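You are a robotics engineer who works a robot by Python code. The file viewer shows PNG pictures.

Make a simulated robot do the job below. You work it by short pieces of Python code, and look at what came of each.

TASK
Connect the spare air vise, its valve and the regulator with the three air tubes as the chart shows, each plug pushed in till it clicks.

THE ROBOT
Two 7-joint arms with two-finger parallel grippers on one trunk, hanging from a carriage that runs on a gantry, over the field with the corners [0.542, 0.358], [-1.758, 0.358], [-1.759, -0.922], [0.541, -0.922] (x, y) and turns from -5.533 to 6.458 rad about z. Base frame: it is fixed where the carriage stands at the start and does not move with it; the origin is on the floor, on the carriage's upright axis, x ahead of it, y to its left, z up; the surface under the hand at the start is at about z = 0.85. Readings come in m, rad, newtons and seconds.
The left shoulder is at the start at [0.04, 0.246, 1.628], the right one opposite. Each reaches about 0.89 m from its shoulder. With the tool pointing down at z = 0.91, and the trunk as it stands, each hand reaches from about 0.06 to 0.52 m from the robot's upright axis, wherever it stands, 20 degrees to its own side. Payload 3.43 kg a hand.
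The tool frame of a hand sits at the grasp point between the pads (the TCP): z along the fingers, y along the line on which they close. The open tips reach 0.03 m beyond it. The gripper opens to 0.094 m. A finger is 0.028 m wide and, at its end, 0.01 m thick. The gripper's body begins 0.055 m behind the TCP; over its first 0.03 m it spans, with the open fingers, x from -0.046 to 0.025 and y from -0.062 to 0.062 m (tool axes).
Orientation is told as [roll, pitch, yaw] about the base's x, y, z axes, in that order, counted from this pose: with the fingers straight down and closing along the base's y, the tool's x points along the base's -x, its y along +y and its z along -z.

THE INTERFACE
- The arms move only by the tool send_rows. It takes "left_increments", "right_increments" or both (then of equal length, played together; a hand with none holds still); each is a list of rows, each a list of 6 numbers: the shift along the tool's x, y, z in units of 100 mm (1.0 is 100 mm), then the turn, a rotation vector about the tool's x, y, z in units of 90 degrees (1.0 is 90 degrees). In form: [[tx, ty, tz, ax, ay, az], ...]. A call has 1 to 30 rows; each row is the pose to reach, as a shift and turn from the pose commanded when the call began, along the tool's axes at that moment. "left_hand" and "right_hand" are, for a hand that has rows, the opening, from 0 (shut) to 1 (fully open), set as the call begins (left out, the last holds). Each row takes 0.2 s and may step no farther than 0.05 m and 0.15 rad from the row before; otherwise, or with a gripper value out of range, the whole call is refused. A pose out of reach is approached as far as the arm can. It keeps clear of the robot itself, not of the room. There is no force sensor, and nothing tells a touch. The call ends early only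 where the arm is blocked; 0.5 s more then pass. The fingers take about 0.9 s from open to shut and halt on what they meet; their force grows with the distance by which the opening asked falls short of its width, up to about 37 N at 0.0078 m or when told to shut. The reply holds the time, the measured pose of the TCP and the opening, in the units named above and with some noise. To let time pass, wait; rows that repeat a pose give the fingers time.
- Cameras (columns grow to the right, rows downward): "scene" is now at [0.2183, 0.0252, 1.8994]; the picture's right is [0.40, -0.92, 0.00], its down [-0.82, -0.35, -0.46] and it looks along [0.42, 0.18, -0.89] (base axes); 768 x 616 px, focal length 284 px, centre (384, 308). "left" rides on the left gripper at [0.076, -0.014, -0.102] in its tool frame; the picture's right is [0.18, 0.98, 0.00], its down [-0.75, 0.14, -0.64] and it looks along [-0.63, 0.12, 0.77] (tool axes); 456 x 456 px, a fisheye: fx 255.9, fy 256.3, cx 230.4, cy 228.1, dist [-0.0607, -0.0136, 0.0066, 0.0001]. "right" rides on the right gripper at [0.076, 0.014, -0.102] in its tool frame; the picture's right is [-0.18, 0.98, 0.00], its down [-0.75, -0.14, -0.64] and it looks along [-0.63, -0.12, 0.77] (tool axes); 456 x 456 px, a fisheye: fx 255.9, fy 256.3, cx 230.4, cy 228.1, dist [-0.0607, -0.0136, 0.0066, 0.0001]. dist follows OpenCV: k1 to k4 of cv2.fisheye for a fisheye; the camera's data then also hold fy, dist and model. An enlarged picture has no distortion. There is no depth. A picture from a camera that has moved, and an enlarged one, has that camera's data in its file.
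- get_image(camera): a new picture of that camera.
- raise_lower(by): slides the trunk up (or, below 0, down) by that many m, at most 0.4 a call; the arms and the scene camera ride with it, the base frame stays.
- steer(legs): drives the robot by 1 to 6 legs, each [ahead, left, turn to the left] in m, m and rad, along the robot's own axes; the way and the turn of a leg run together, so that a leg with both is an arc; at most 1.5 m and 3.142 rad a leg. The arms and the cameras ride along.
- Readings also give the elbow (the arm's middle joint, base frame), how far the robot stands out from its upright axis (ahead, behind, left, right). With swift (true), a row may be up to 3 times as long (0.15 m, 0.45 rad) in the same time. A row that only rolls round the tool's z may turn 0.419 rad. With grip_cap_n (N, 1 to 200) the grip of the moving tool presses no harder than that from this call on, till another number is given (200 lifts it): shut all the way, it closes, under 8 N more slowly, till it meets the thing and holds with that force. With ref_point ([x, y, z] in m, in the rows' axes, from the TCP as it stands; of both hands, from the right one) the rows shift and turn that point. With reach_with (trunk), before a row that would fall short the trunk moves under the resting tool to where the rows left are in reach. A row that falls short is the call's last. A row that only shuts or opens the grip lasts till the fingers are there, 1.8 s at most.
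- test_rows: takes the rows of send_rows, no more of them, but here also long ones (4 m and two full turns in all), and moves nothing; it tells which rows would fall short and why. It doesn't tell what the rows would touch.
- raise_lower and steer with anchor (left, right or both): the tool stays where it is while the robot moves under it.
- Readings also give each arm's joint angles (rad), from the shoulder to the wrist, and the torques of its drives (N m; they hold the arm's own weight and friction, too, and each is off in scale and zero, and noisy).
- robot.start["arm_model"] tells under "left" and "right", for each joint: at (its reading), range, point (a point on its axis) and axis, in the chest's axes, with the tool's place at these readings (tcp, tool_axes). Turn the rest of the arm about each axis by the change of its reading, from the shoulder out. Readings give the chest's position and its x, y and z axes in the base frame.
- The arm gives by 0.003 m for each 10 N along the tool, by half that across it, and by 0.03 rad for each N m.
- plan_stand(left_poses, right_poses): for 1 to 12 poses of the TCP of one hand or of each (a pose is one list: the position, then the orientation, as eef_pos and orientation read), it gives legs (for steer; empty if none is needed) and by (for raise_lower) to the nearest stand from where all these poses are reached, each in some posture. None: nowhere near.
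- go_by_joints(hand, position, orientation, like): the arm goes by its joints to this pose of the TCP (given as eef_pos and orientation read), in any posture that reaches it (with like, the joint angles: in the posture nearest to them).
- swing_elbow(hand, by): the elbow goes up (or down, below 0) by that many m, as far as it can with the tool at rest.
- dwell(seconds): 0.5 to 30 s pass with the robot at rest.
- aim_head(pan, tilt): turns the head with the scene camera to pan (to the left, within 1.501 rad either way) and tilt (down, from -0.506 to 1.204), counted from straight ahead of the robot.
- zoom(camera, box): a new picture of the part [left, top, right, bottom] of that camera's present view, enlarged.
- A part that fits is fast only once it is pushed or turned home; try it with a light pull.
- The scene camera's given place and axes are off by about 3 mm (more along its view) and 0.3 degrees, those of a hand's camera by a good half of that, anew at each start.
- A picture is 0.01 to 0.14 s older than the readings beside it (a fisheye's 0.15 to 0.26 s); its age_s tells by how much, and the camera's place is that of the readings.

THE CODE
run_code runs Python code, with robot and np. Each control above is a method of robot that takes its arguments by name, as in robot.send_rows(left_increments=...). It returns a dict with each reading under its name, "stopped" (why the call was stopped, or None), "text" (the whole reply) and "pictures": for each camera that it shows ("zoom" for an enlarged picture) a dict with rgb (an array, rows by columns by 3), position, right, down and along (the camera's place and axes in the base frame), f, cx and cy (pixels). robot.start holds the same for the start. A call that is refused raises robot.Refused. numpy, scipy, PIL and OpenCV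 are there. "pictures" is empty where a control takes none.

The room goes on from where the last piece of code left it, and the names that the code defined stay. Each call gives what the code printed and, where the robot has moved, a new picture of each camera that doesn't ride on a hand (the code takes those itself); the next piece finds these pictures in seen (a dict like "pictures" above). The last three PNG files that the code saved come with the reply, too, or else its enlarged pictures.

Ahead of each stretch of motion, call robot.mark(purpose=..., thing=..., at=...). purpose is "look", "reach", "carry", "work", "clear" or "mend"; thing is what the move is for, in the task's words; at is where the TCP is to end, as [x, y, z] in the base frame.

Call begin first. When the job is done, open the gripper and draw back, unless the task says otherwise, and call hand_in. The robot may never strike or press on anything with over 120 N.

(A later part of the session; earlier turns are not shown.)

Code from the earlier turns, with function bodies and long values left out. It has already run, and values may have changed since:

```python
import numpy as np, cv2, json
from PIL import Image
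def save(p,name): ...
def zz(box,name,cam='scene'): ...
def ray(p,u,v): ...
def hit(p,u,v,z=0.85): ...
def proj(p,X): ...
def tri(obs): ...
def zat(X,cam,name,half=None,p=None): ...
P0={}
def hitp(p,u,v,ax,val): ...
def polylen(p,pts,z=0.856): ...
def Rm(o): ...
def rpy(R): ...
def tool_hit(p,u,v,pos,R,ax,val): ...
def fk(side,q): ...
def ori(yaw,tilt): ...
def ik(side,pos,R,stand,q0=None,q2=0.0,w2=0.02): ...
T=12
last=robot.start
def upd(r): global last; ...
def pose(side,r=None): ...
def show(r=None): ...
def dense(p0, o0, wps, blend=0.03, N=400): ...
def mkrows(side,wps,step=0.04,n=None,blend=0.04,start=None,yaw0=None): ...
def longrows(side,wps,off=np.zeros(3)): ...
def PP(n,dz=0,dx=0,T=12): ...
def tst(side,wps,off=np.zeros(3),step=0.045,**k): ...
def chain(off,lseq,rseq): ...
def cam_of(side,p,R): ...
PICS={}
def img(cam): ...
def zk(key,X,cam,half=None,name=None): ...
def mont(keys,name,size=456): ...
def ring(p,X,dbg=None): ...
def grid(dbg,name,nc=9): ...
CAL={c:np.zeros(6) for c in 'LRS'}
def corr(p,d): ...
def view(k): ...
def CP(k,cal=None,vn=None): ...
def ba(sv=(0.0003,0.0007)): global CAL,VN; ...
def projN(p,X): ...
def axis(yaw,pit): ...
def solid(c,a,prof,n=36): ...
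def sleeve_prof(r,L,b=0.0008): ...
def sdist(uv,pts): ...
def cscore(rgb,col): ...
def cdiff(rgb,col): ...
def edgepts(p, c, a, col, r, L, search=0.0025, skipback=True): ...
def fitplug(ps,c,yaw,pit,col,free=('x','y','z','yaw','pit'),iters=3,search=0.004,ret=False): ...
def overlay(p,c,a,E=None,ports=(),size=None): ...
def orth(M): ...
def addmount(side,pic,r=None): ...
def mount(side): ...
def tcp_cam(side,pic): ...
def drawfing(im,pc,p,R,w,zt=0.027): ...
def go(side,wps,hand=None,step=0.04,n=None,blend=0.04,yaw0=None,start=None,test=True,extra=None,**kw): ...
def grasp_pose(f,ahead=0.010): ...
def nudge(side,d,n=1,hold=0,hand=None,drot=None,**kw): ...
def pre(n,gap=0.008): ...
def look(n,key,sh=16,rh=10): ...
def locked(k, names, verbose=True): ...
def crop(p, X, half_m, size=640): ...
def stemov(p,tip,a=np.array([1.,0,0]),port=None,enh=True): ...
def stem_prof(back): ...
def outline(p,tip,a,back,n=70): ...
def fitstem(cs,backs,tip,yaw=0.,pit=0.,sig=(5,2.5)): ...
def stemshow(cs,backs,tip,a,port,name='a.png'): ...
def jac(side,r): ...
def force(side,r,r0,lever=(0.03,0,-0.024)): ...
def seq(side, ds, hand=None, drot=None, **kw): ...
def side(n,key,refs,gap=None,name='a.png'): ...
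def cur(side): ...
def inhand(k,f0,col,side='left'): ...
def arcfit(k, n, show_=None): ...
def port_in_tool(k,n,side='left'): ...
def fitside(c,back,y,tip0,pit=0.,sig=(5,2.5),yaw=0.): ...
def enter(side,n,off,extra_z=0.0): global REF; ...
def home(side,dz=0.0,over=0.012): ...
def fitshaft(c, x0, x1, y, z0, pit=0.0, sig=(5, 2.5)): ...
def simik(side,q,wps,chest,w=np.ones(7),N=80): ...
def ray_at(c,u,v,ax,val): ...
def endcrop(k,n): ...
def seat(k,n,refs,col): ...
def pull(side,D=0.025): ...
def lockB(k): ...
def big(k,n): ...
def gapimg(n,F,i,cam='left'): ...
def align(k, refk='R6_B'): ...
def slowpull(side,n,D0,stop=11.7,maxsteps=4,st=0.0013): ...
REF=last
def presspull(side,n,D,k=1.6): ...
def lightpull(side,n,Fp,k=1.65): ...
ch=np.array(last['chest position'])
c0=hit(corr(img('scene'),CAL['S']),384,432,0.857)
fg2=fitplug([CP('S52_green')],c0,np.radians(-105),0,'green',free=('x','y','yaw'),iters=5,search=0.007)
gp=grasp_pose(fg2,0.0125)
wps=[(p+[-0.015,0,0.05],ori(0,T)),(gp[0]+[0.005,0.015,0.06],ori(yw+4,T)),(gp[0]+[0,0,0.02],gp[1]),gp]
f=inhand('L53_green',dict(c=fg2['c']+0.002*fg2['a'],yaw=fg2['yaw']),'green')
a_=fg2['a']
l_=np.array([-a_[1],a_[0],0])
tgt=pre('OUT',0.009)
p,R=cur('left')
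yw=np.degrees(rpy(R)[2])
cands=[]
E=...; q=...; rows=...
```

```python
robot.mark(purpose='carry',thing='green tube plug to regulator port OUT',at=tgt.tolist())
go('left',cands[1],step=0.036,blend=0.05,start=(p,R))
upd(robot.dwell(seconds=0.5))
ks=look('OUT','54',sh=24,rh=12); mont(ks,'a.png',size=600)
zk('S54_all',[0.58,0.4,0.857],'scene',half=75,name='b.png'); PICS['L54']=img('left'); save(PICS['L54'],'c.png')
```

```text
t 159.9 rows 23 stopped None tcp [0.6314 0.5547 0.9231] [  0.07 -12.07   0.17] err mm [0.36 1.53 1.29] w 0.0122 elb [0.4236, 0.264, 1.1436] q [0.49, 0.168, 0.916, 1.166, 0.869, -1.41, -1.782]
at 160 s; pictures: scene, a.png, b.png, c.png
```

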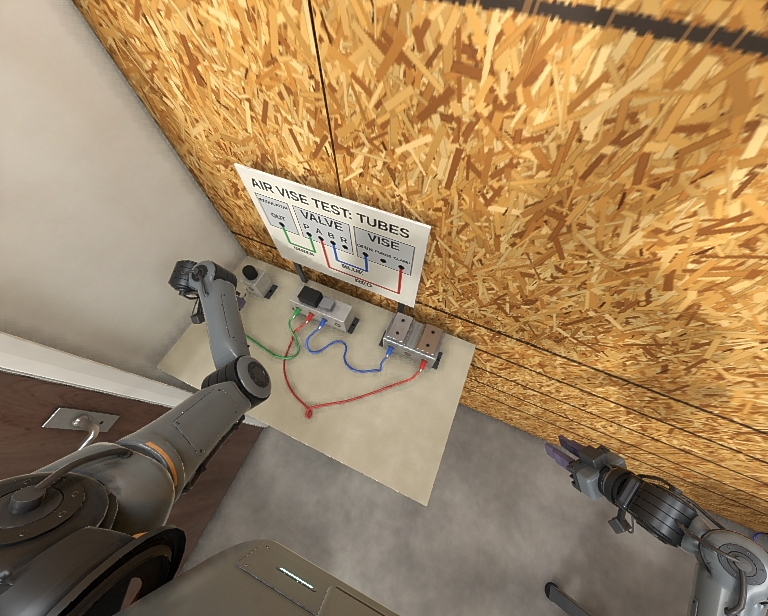

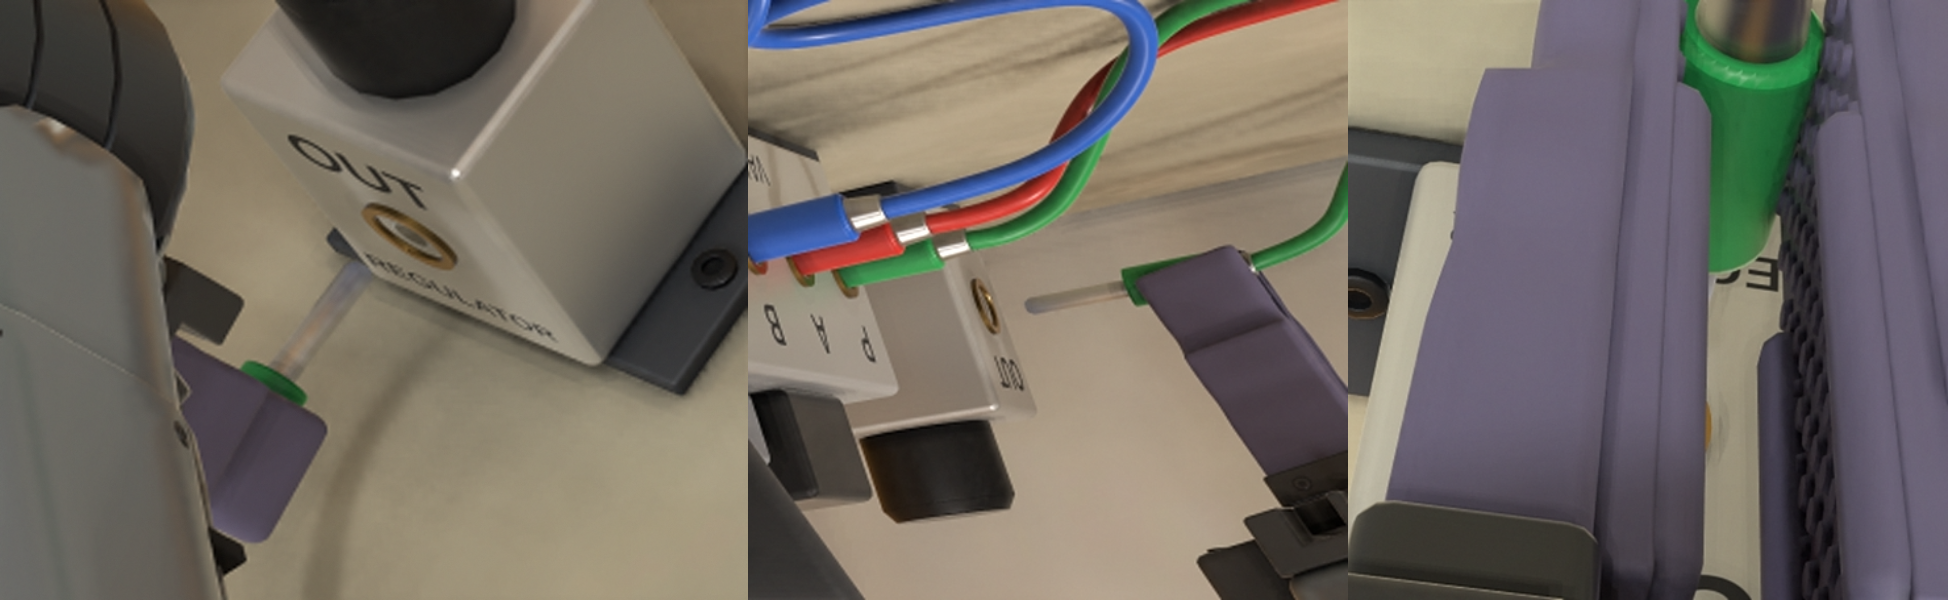

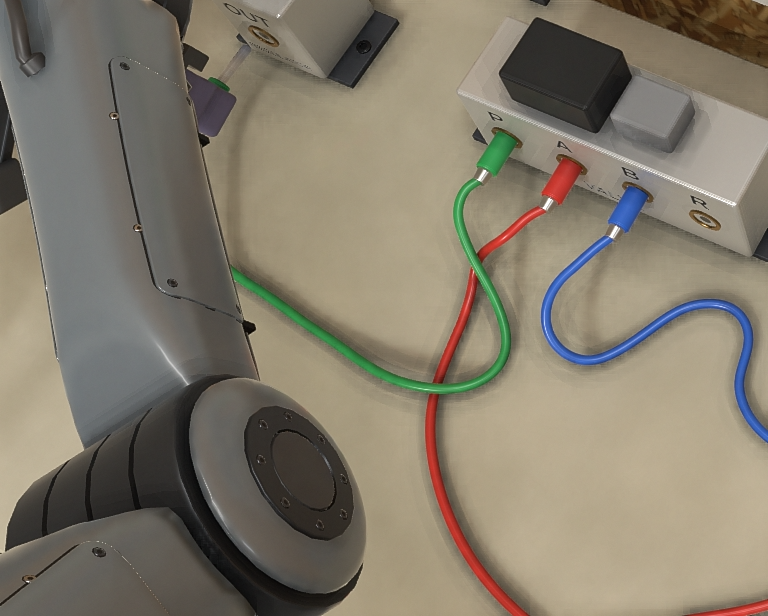

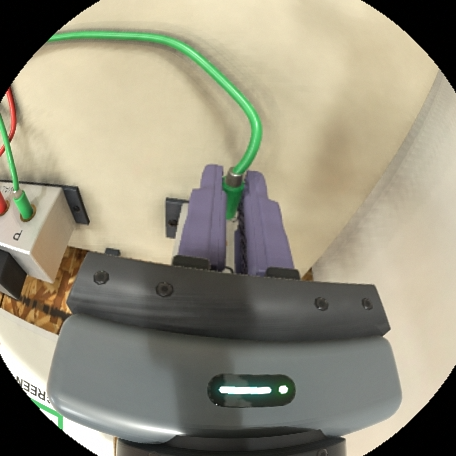

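```python
cS=crop(locked('S54_OUT',['OUT']),P0['OUT']+[-0.02,0,0],0.028); cR=crop(locked('R54_OUT',['OUT']),P0['OUT']+[-0.02,0,0],0.028)
tip,a,ang=fitstem([cS,cR],[0.025,0.026],P0['OUT']+[-0.009,0.003,0.002],sig=(7,3)); print((tip-P0['OUT'])*1e3,ang)
stemshow([cS,cR],[0.025,0.026],tip,a,P0['OUT'])
```

```text
S54_OUT aim [-0.08  0.38 -0.  ] res [ 0.  0. -0.]
R54_OUT aim [-0.2  1.1 -0. ] res [-0.  0. -0.]
[-10.3707   2.4023   2.8036] [-0.5972 -0.0222]
at 160 s; pictures: a.png
```

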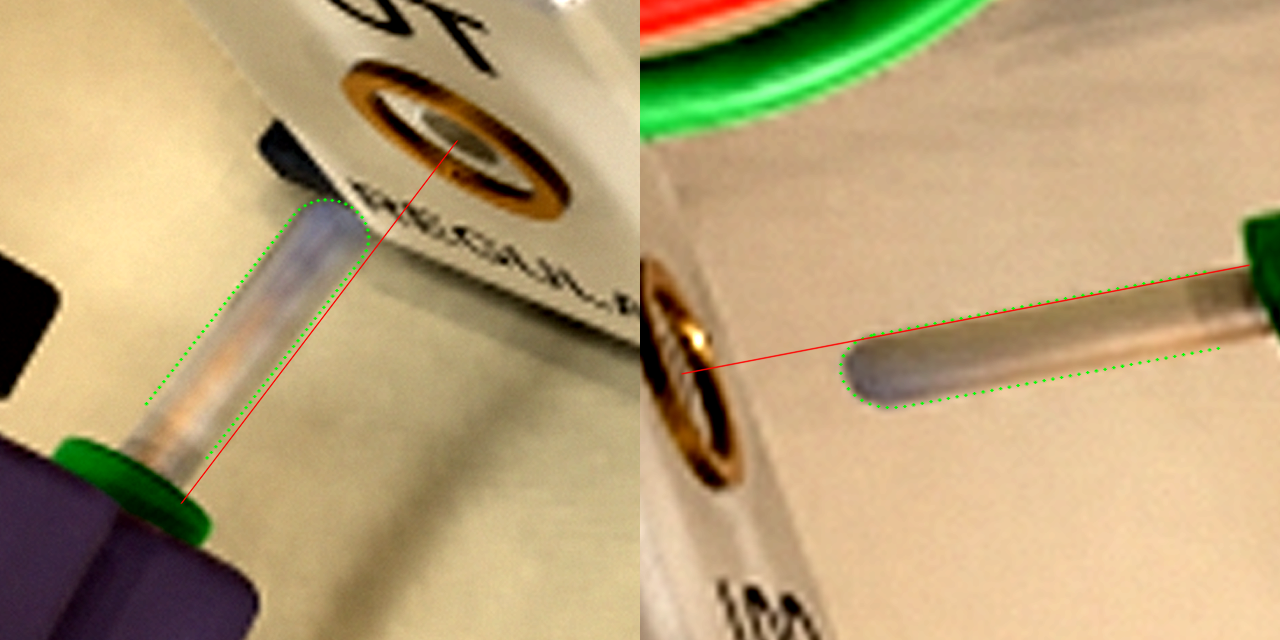

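```python
p,R=cur('left'); t=robot.test_rows(left_increments=[np.r_[R.T@np.array([d,-0.0024,-0.0026])*10,0,0,0].tolist() for d in(0.02,0.04,0.06)])['text']; print(t)
assert t.startswith('every')
F=enter('left','OUT',np.array([-0.0104,0.0024,0.0026]))
if F[0]<4:
    F=home('left',0.0,over=0.0125)
    print('press',F)
    if 17<F[0]<30: lightpull('left','OUT',F[0],1.65)
ks=look('OUT','55',sh=24,rh=12); mont(ks,'b.png',size=600)
```

```text
every row is in reach
t 161.6 stopped None tcp [0.6475 0.552  0.9196] [  0.05 -12.2    0.21] moved [16.2 -2.8 -3.5] eef [0.6496, 0.5517, 0.9199] w 0.0122 tq [10.79, 9.08, -2.41, 7.75, -0.24, -0.13, 0.09] F [ 1.3  0.2 -1.4]
t 163.3 stopped None tcp [0.6729 0.5523 0.9206] [ -0.2  -11.25   0.12] moved [24.4  0.4  0.9] eef [0.6733, 0.5518, 0.9207] w 0.0123 tq [16.58, 4.3, -5.02, 7.06, -2.24, 0.19, 0.21] F [19.5  3.3 -9.9]
press [19.5     3.2878 -9.8944]
t 164.4 stopped None tcp [0.6724 0.5529 0.9189] [  0.21 -12.09   0.03] moved [-0.7  0.8 -1.8] eef [0.6729, 0.5516, 0.9202] w 0.0123 tq [10.25, 8.78, -1.62, 7.35, 0.15, -0.27, 0.07] F [-1.7 -1.  -0.7]
at 164 s; pictures: scene, a.png, b.png
```

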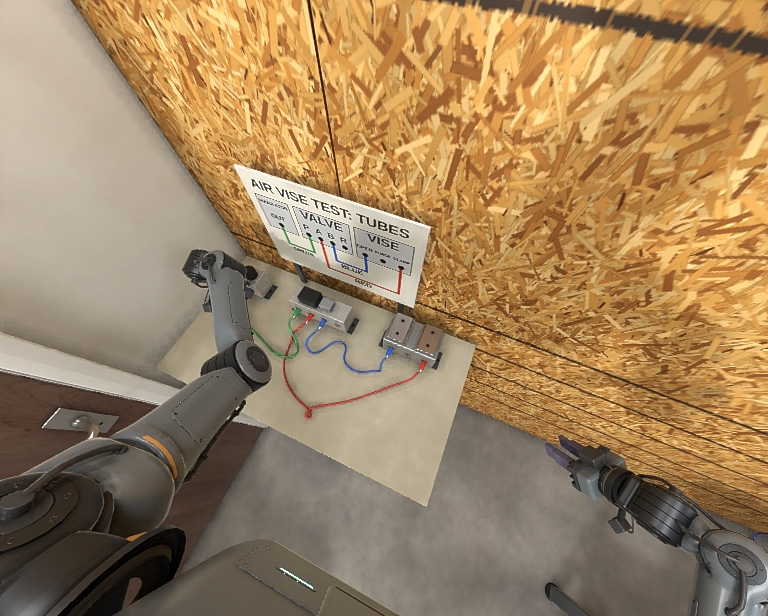

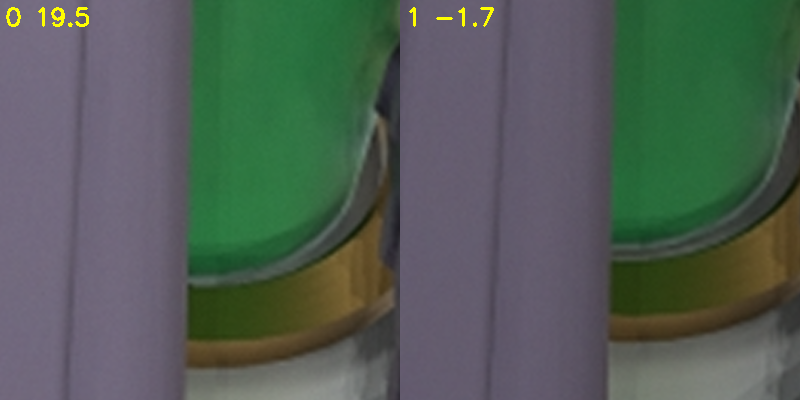

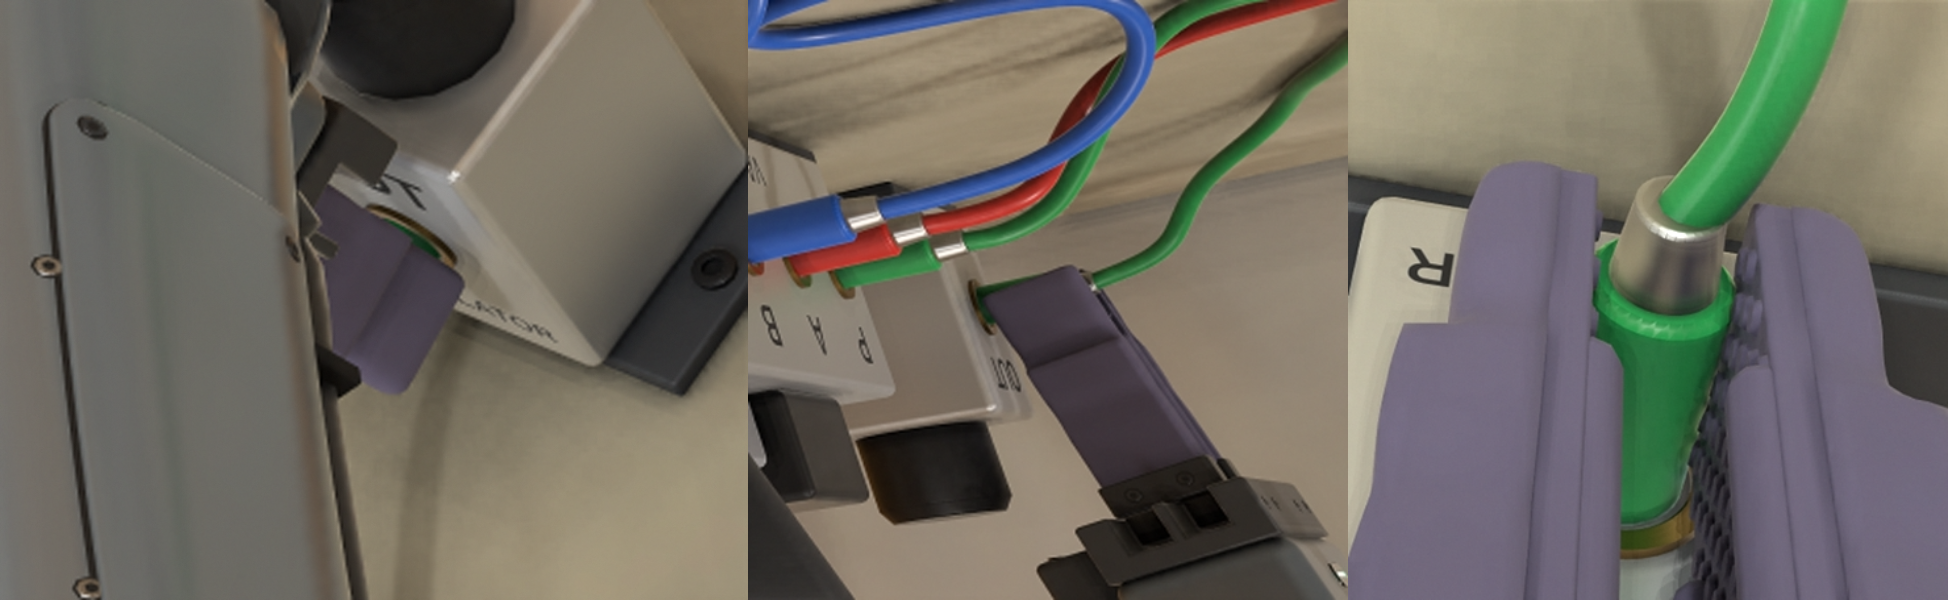

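```python
r=seq('left',[[-0.002,0,0],[-0.002,0,0]]); F=force('left',r,REF); im=gapimg('OUT',F[0],2)
robot.mark(purpose='clear',thing='green tube plug in regulator port OUT',at=[0.50,0.47,0.99])
seq('left',[[0.002,0,0]]*3,hand=0.32)
assert last['left_width']>0.022
p,R=cur('left')
go('left',[(p+[-0.015,0,0.05],ori(0,T)),(np.array([0.50,0.47,0.99]),ori(0,T))],step=0.035,blend=0.035,hand=1.0,extra=lambda n:dict(right_increments=[[0]*6]*n,right_hand=1.0))
out=[]
for n,col,refs in(('OUT','green',['OUT']),('P','green',['R']),('A','red',['R']),('B','blue',['R']),('OPEN','blue',['PURGE']),('CLAMP','red',['PURGE'])):
    k='S56_'+n; zk(k,P0[n] if n in('OUT','OPEN','CLAMP') else (P0[n]+P0['R'])/2,'scene',half=40)
    if n=='OUT': c=corr(CP(k),np.r_[0,0,0,-0.08e-3,0.38e-3,0])
    else: c=locked(k,refs,False)
    f=fitplug([c],P0[n]+[-0.012,0,0],0,0,col,free=('x','y'),iters=3,search=0.003); print(n,'sleeve centre from ring mm',((f['c']-P0[n])*1e3).round(2))
    out.append(crop(c,P0[n]+[-0.008,0,0],0.03,size=480)['rgb'])
grid(out,'a.png',nc=3); Image.fromarray(im).save('b.png'); zz([215,160,485,440],'c.png');
```

```text
t 164.9 stopped None tcp [0.6719 0.5517 0.9193] [  0.28 -12.23   0.08] moved [-0.8 -0.6 -0.2] eef [0.6722, 0.5519, 0.9196] w 0.0123 tq [8.37, 9.34, -1.35, 7.63, 0.64, -0.63, -0.02] F [-6.7 -3.1  2.4]
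t 165.8 stopped None tcp [0.6693 0.552  0.9171] [  0.09 -11.79   0.16] moved [-2.7  0.2 -2.4] eef [0.669, 0.5526, 0.92] w 0.0306 tq [11.4, 9.78, -2.61, 7.96, -0.21, -0.16, 0.11] F [ 0.7 -0.   0.1]
t 168.0 rows 9 stopped None tcp [0.5005 0.4685 0.9891] [ -0.02 -12.13   0.41] err mm [ 0.55 -1.54 -0.9 ] w 0.094 elb [0.2405, 0.2368, 1.095] q [-0.103, 0.115, 0.632, 1.911, 1.094, -1.88, -1.656]
c [0.6831 0.5526 0.8948] yaw 0.00 pit 0.00 r 6.95 L 25.90 med 0.80 [82]
OUT sleeve centre from ring mm [-12.42  -0.49   0.  ]
c [0.6829 0.3717 0.8955] yaw 0.00 pit 0.00 r 6.95 L 25.90 med 0.67 [79]
P sleeve centre from ring mm [-12.6    0.01   0.  ]
c [0.6831 0.3256 0.8957] yaw 0.00 pit 0.00 r 6.95 L 25.90 med 0.62 [83]
A sleeve centre from ring mm [-12.38   0.13   0.  ]
c [0.683  0.2793 0.8959] yaw 0.00 pit 0.00 r 6.95 L 25.90 med 0.72 [81]
B sleeve centre from ring mm [-12.52  -0.18   0.  ]
c [0.6832 0.054  0.8966] yaw 0.00 pit 0.00 r 6.95 L 25.90 med 0.58 [81]
OPEN sleeve centre from ring mm [-12.33  -0.18   0.  ]
c [ 0.6835 -0.0499  0.8967] yaw 0.00 pit 0.00 r 6.95 L 25.90 med 0.64 [82]
CLAMP sleeve centre from ring mm [-12.18   0.04   0.  ]
at 168 s; pictures: scene, a.png, b.png, c.png
```

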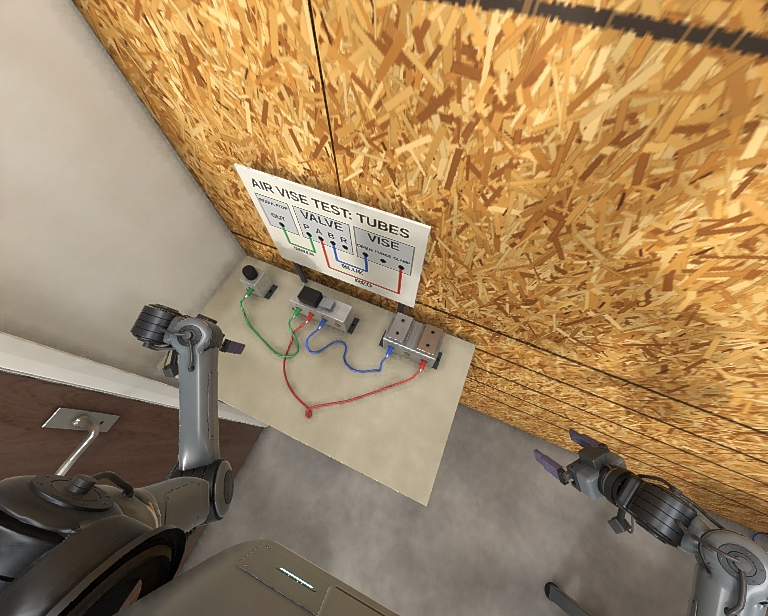

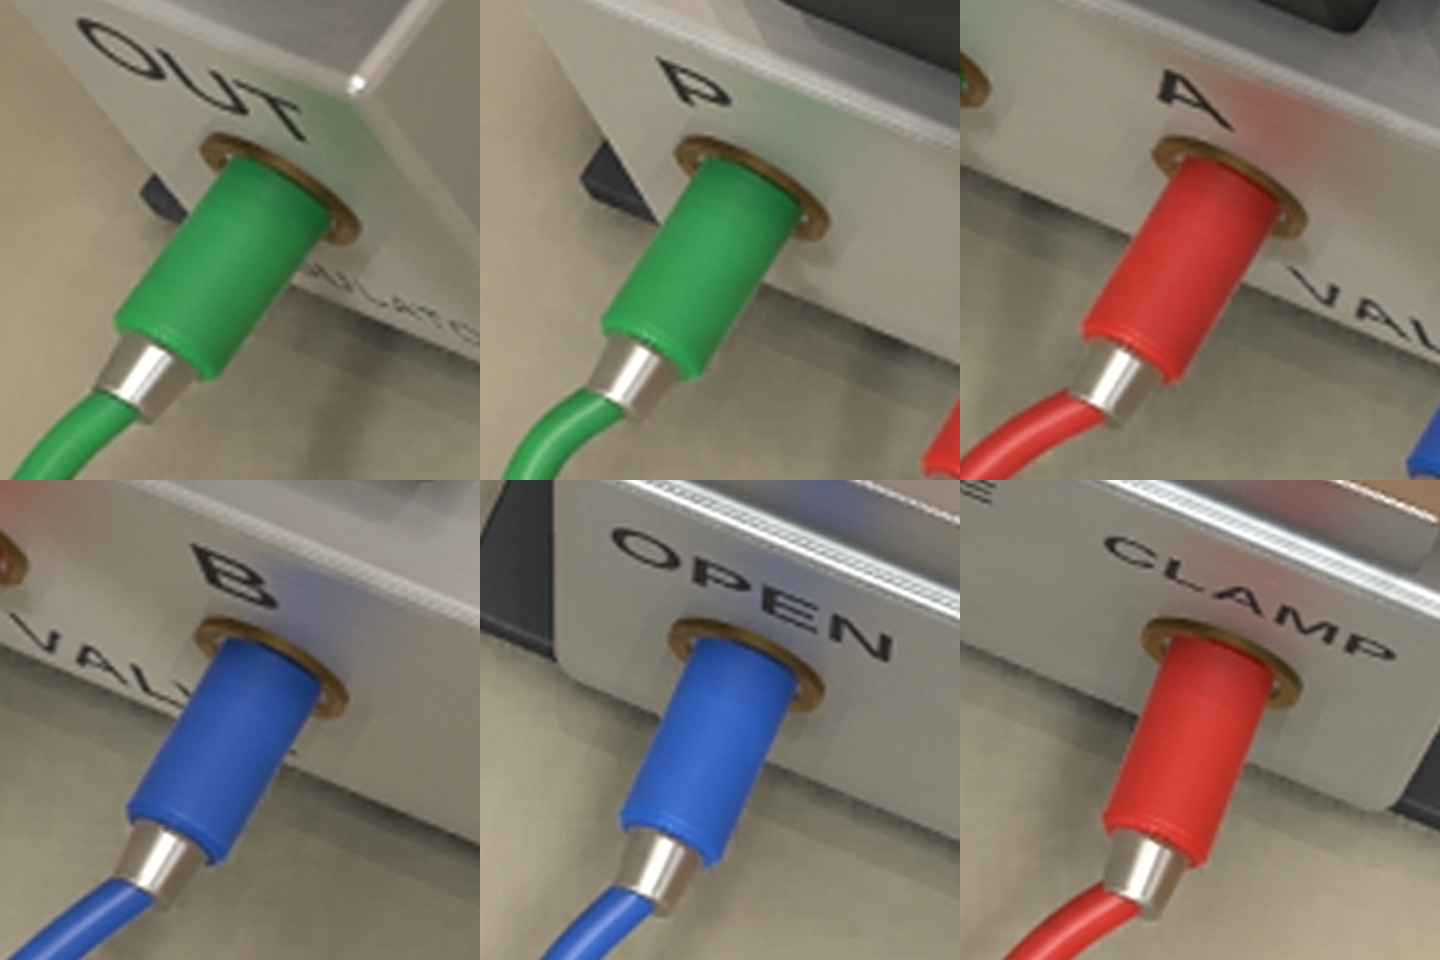

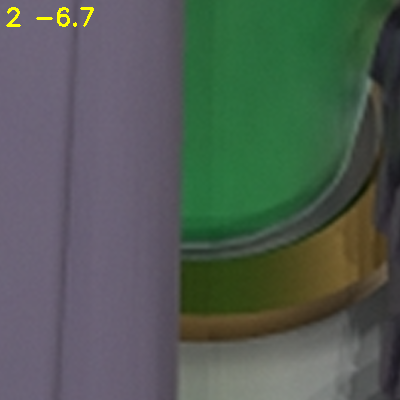

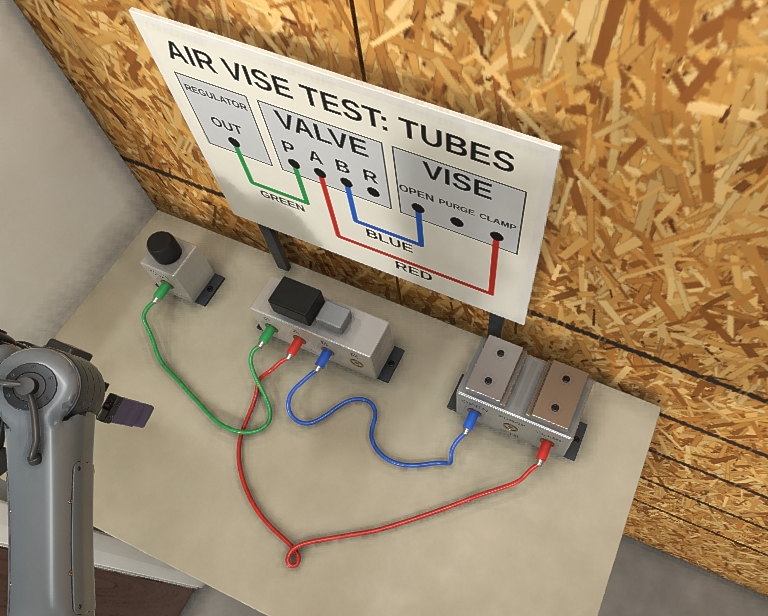

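Request:
hand_in()

```text
Handed in.
```

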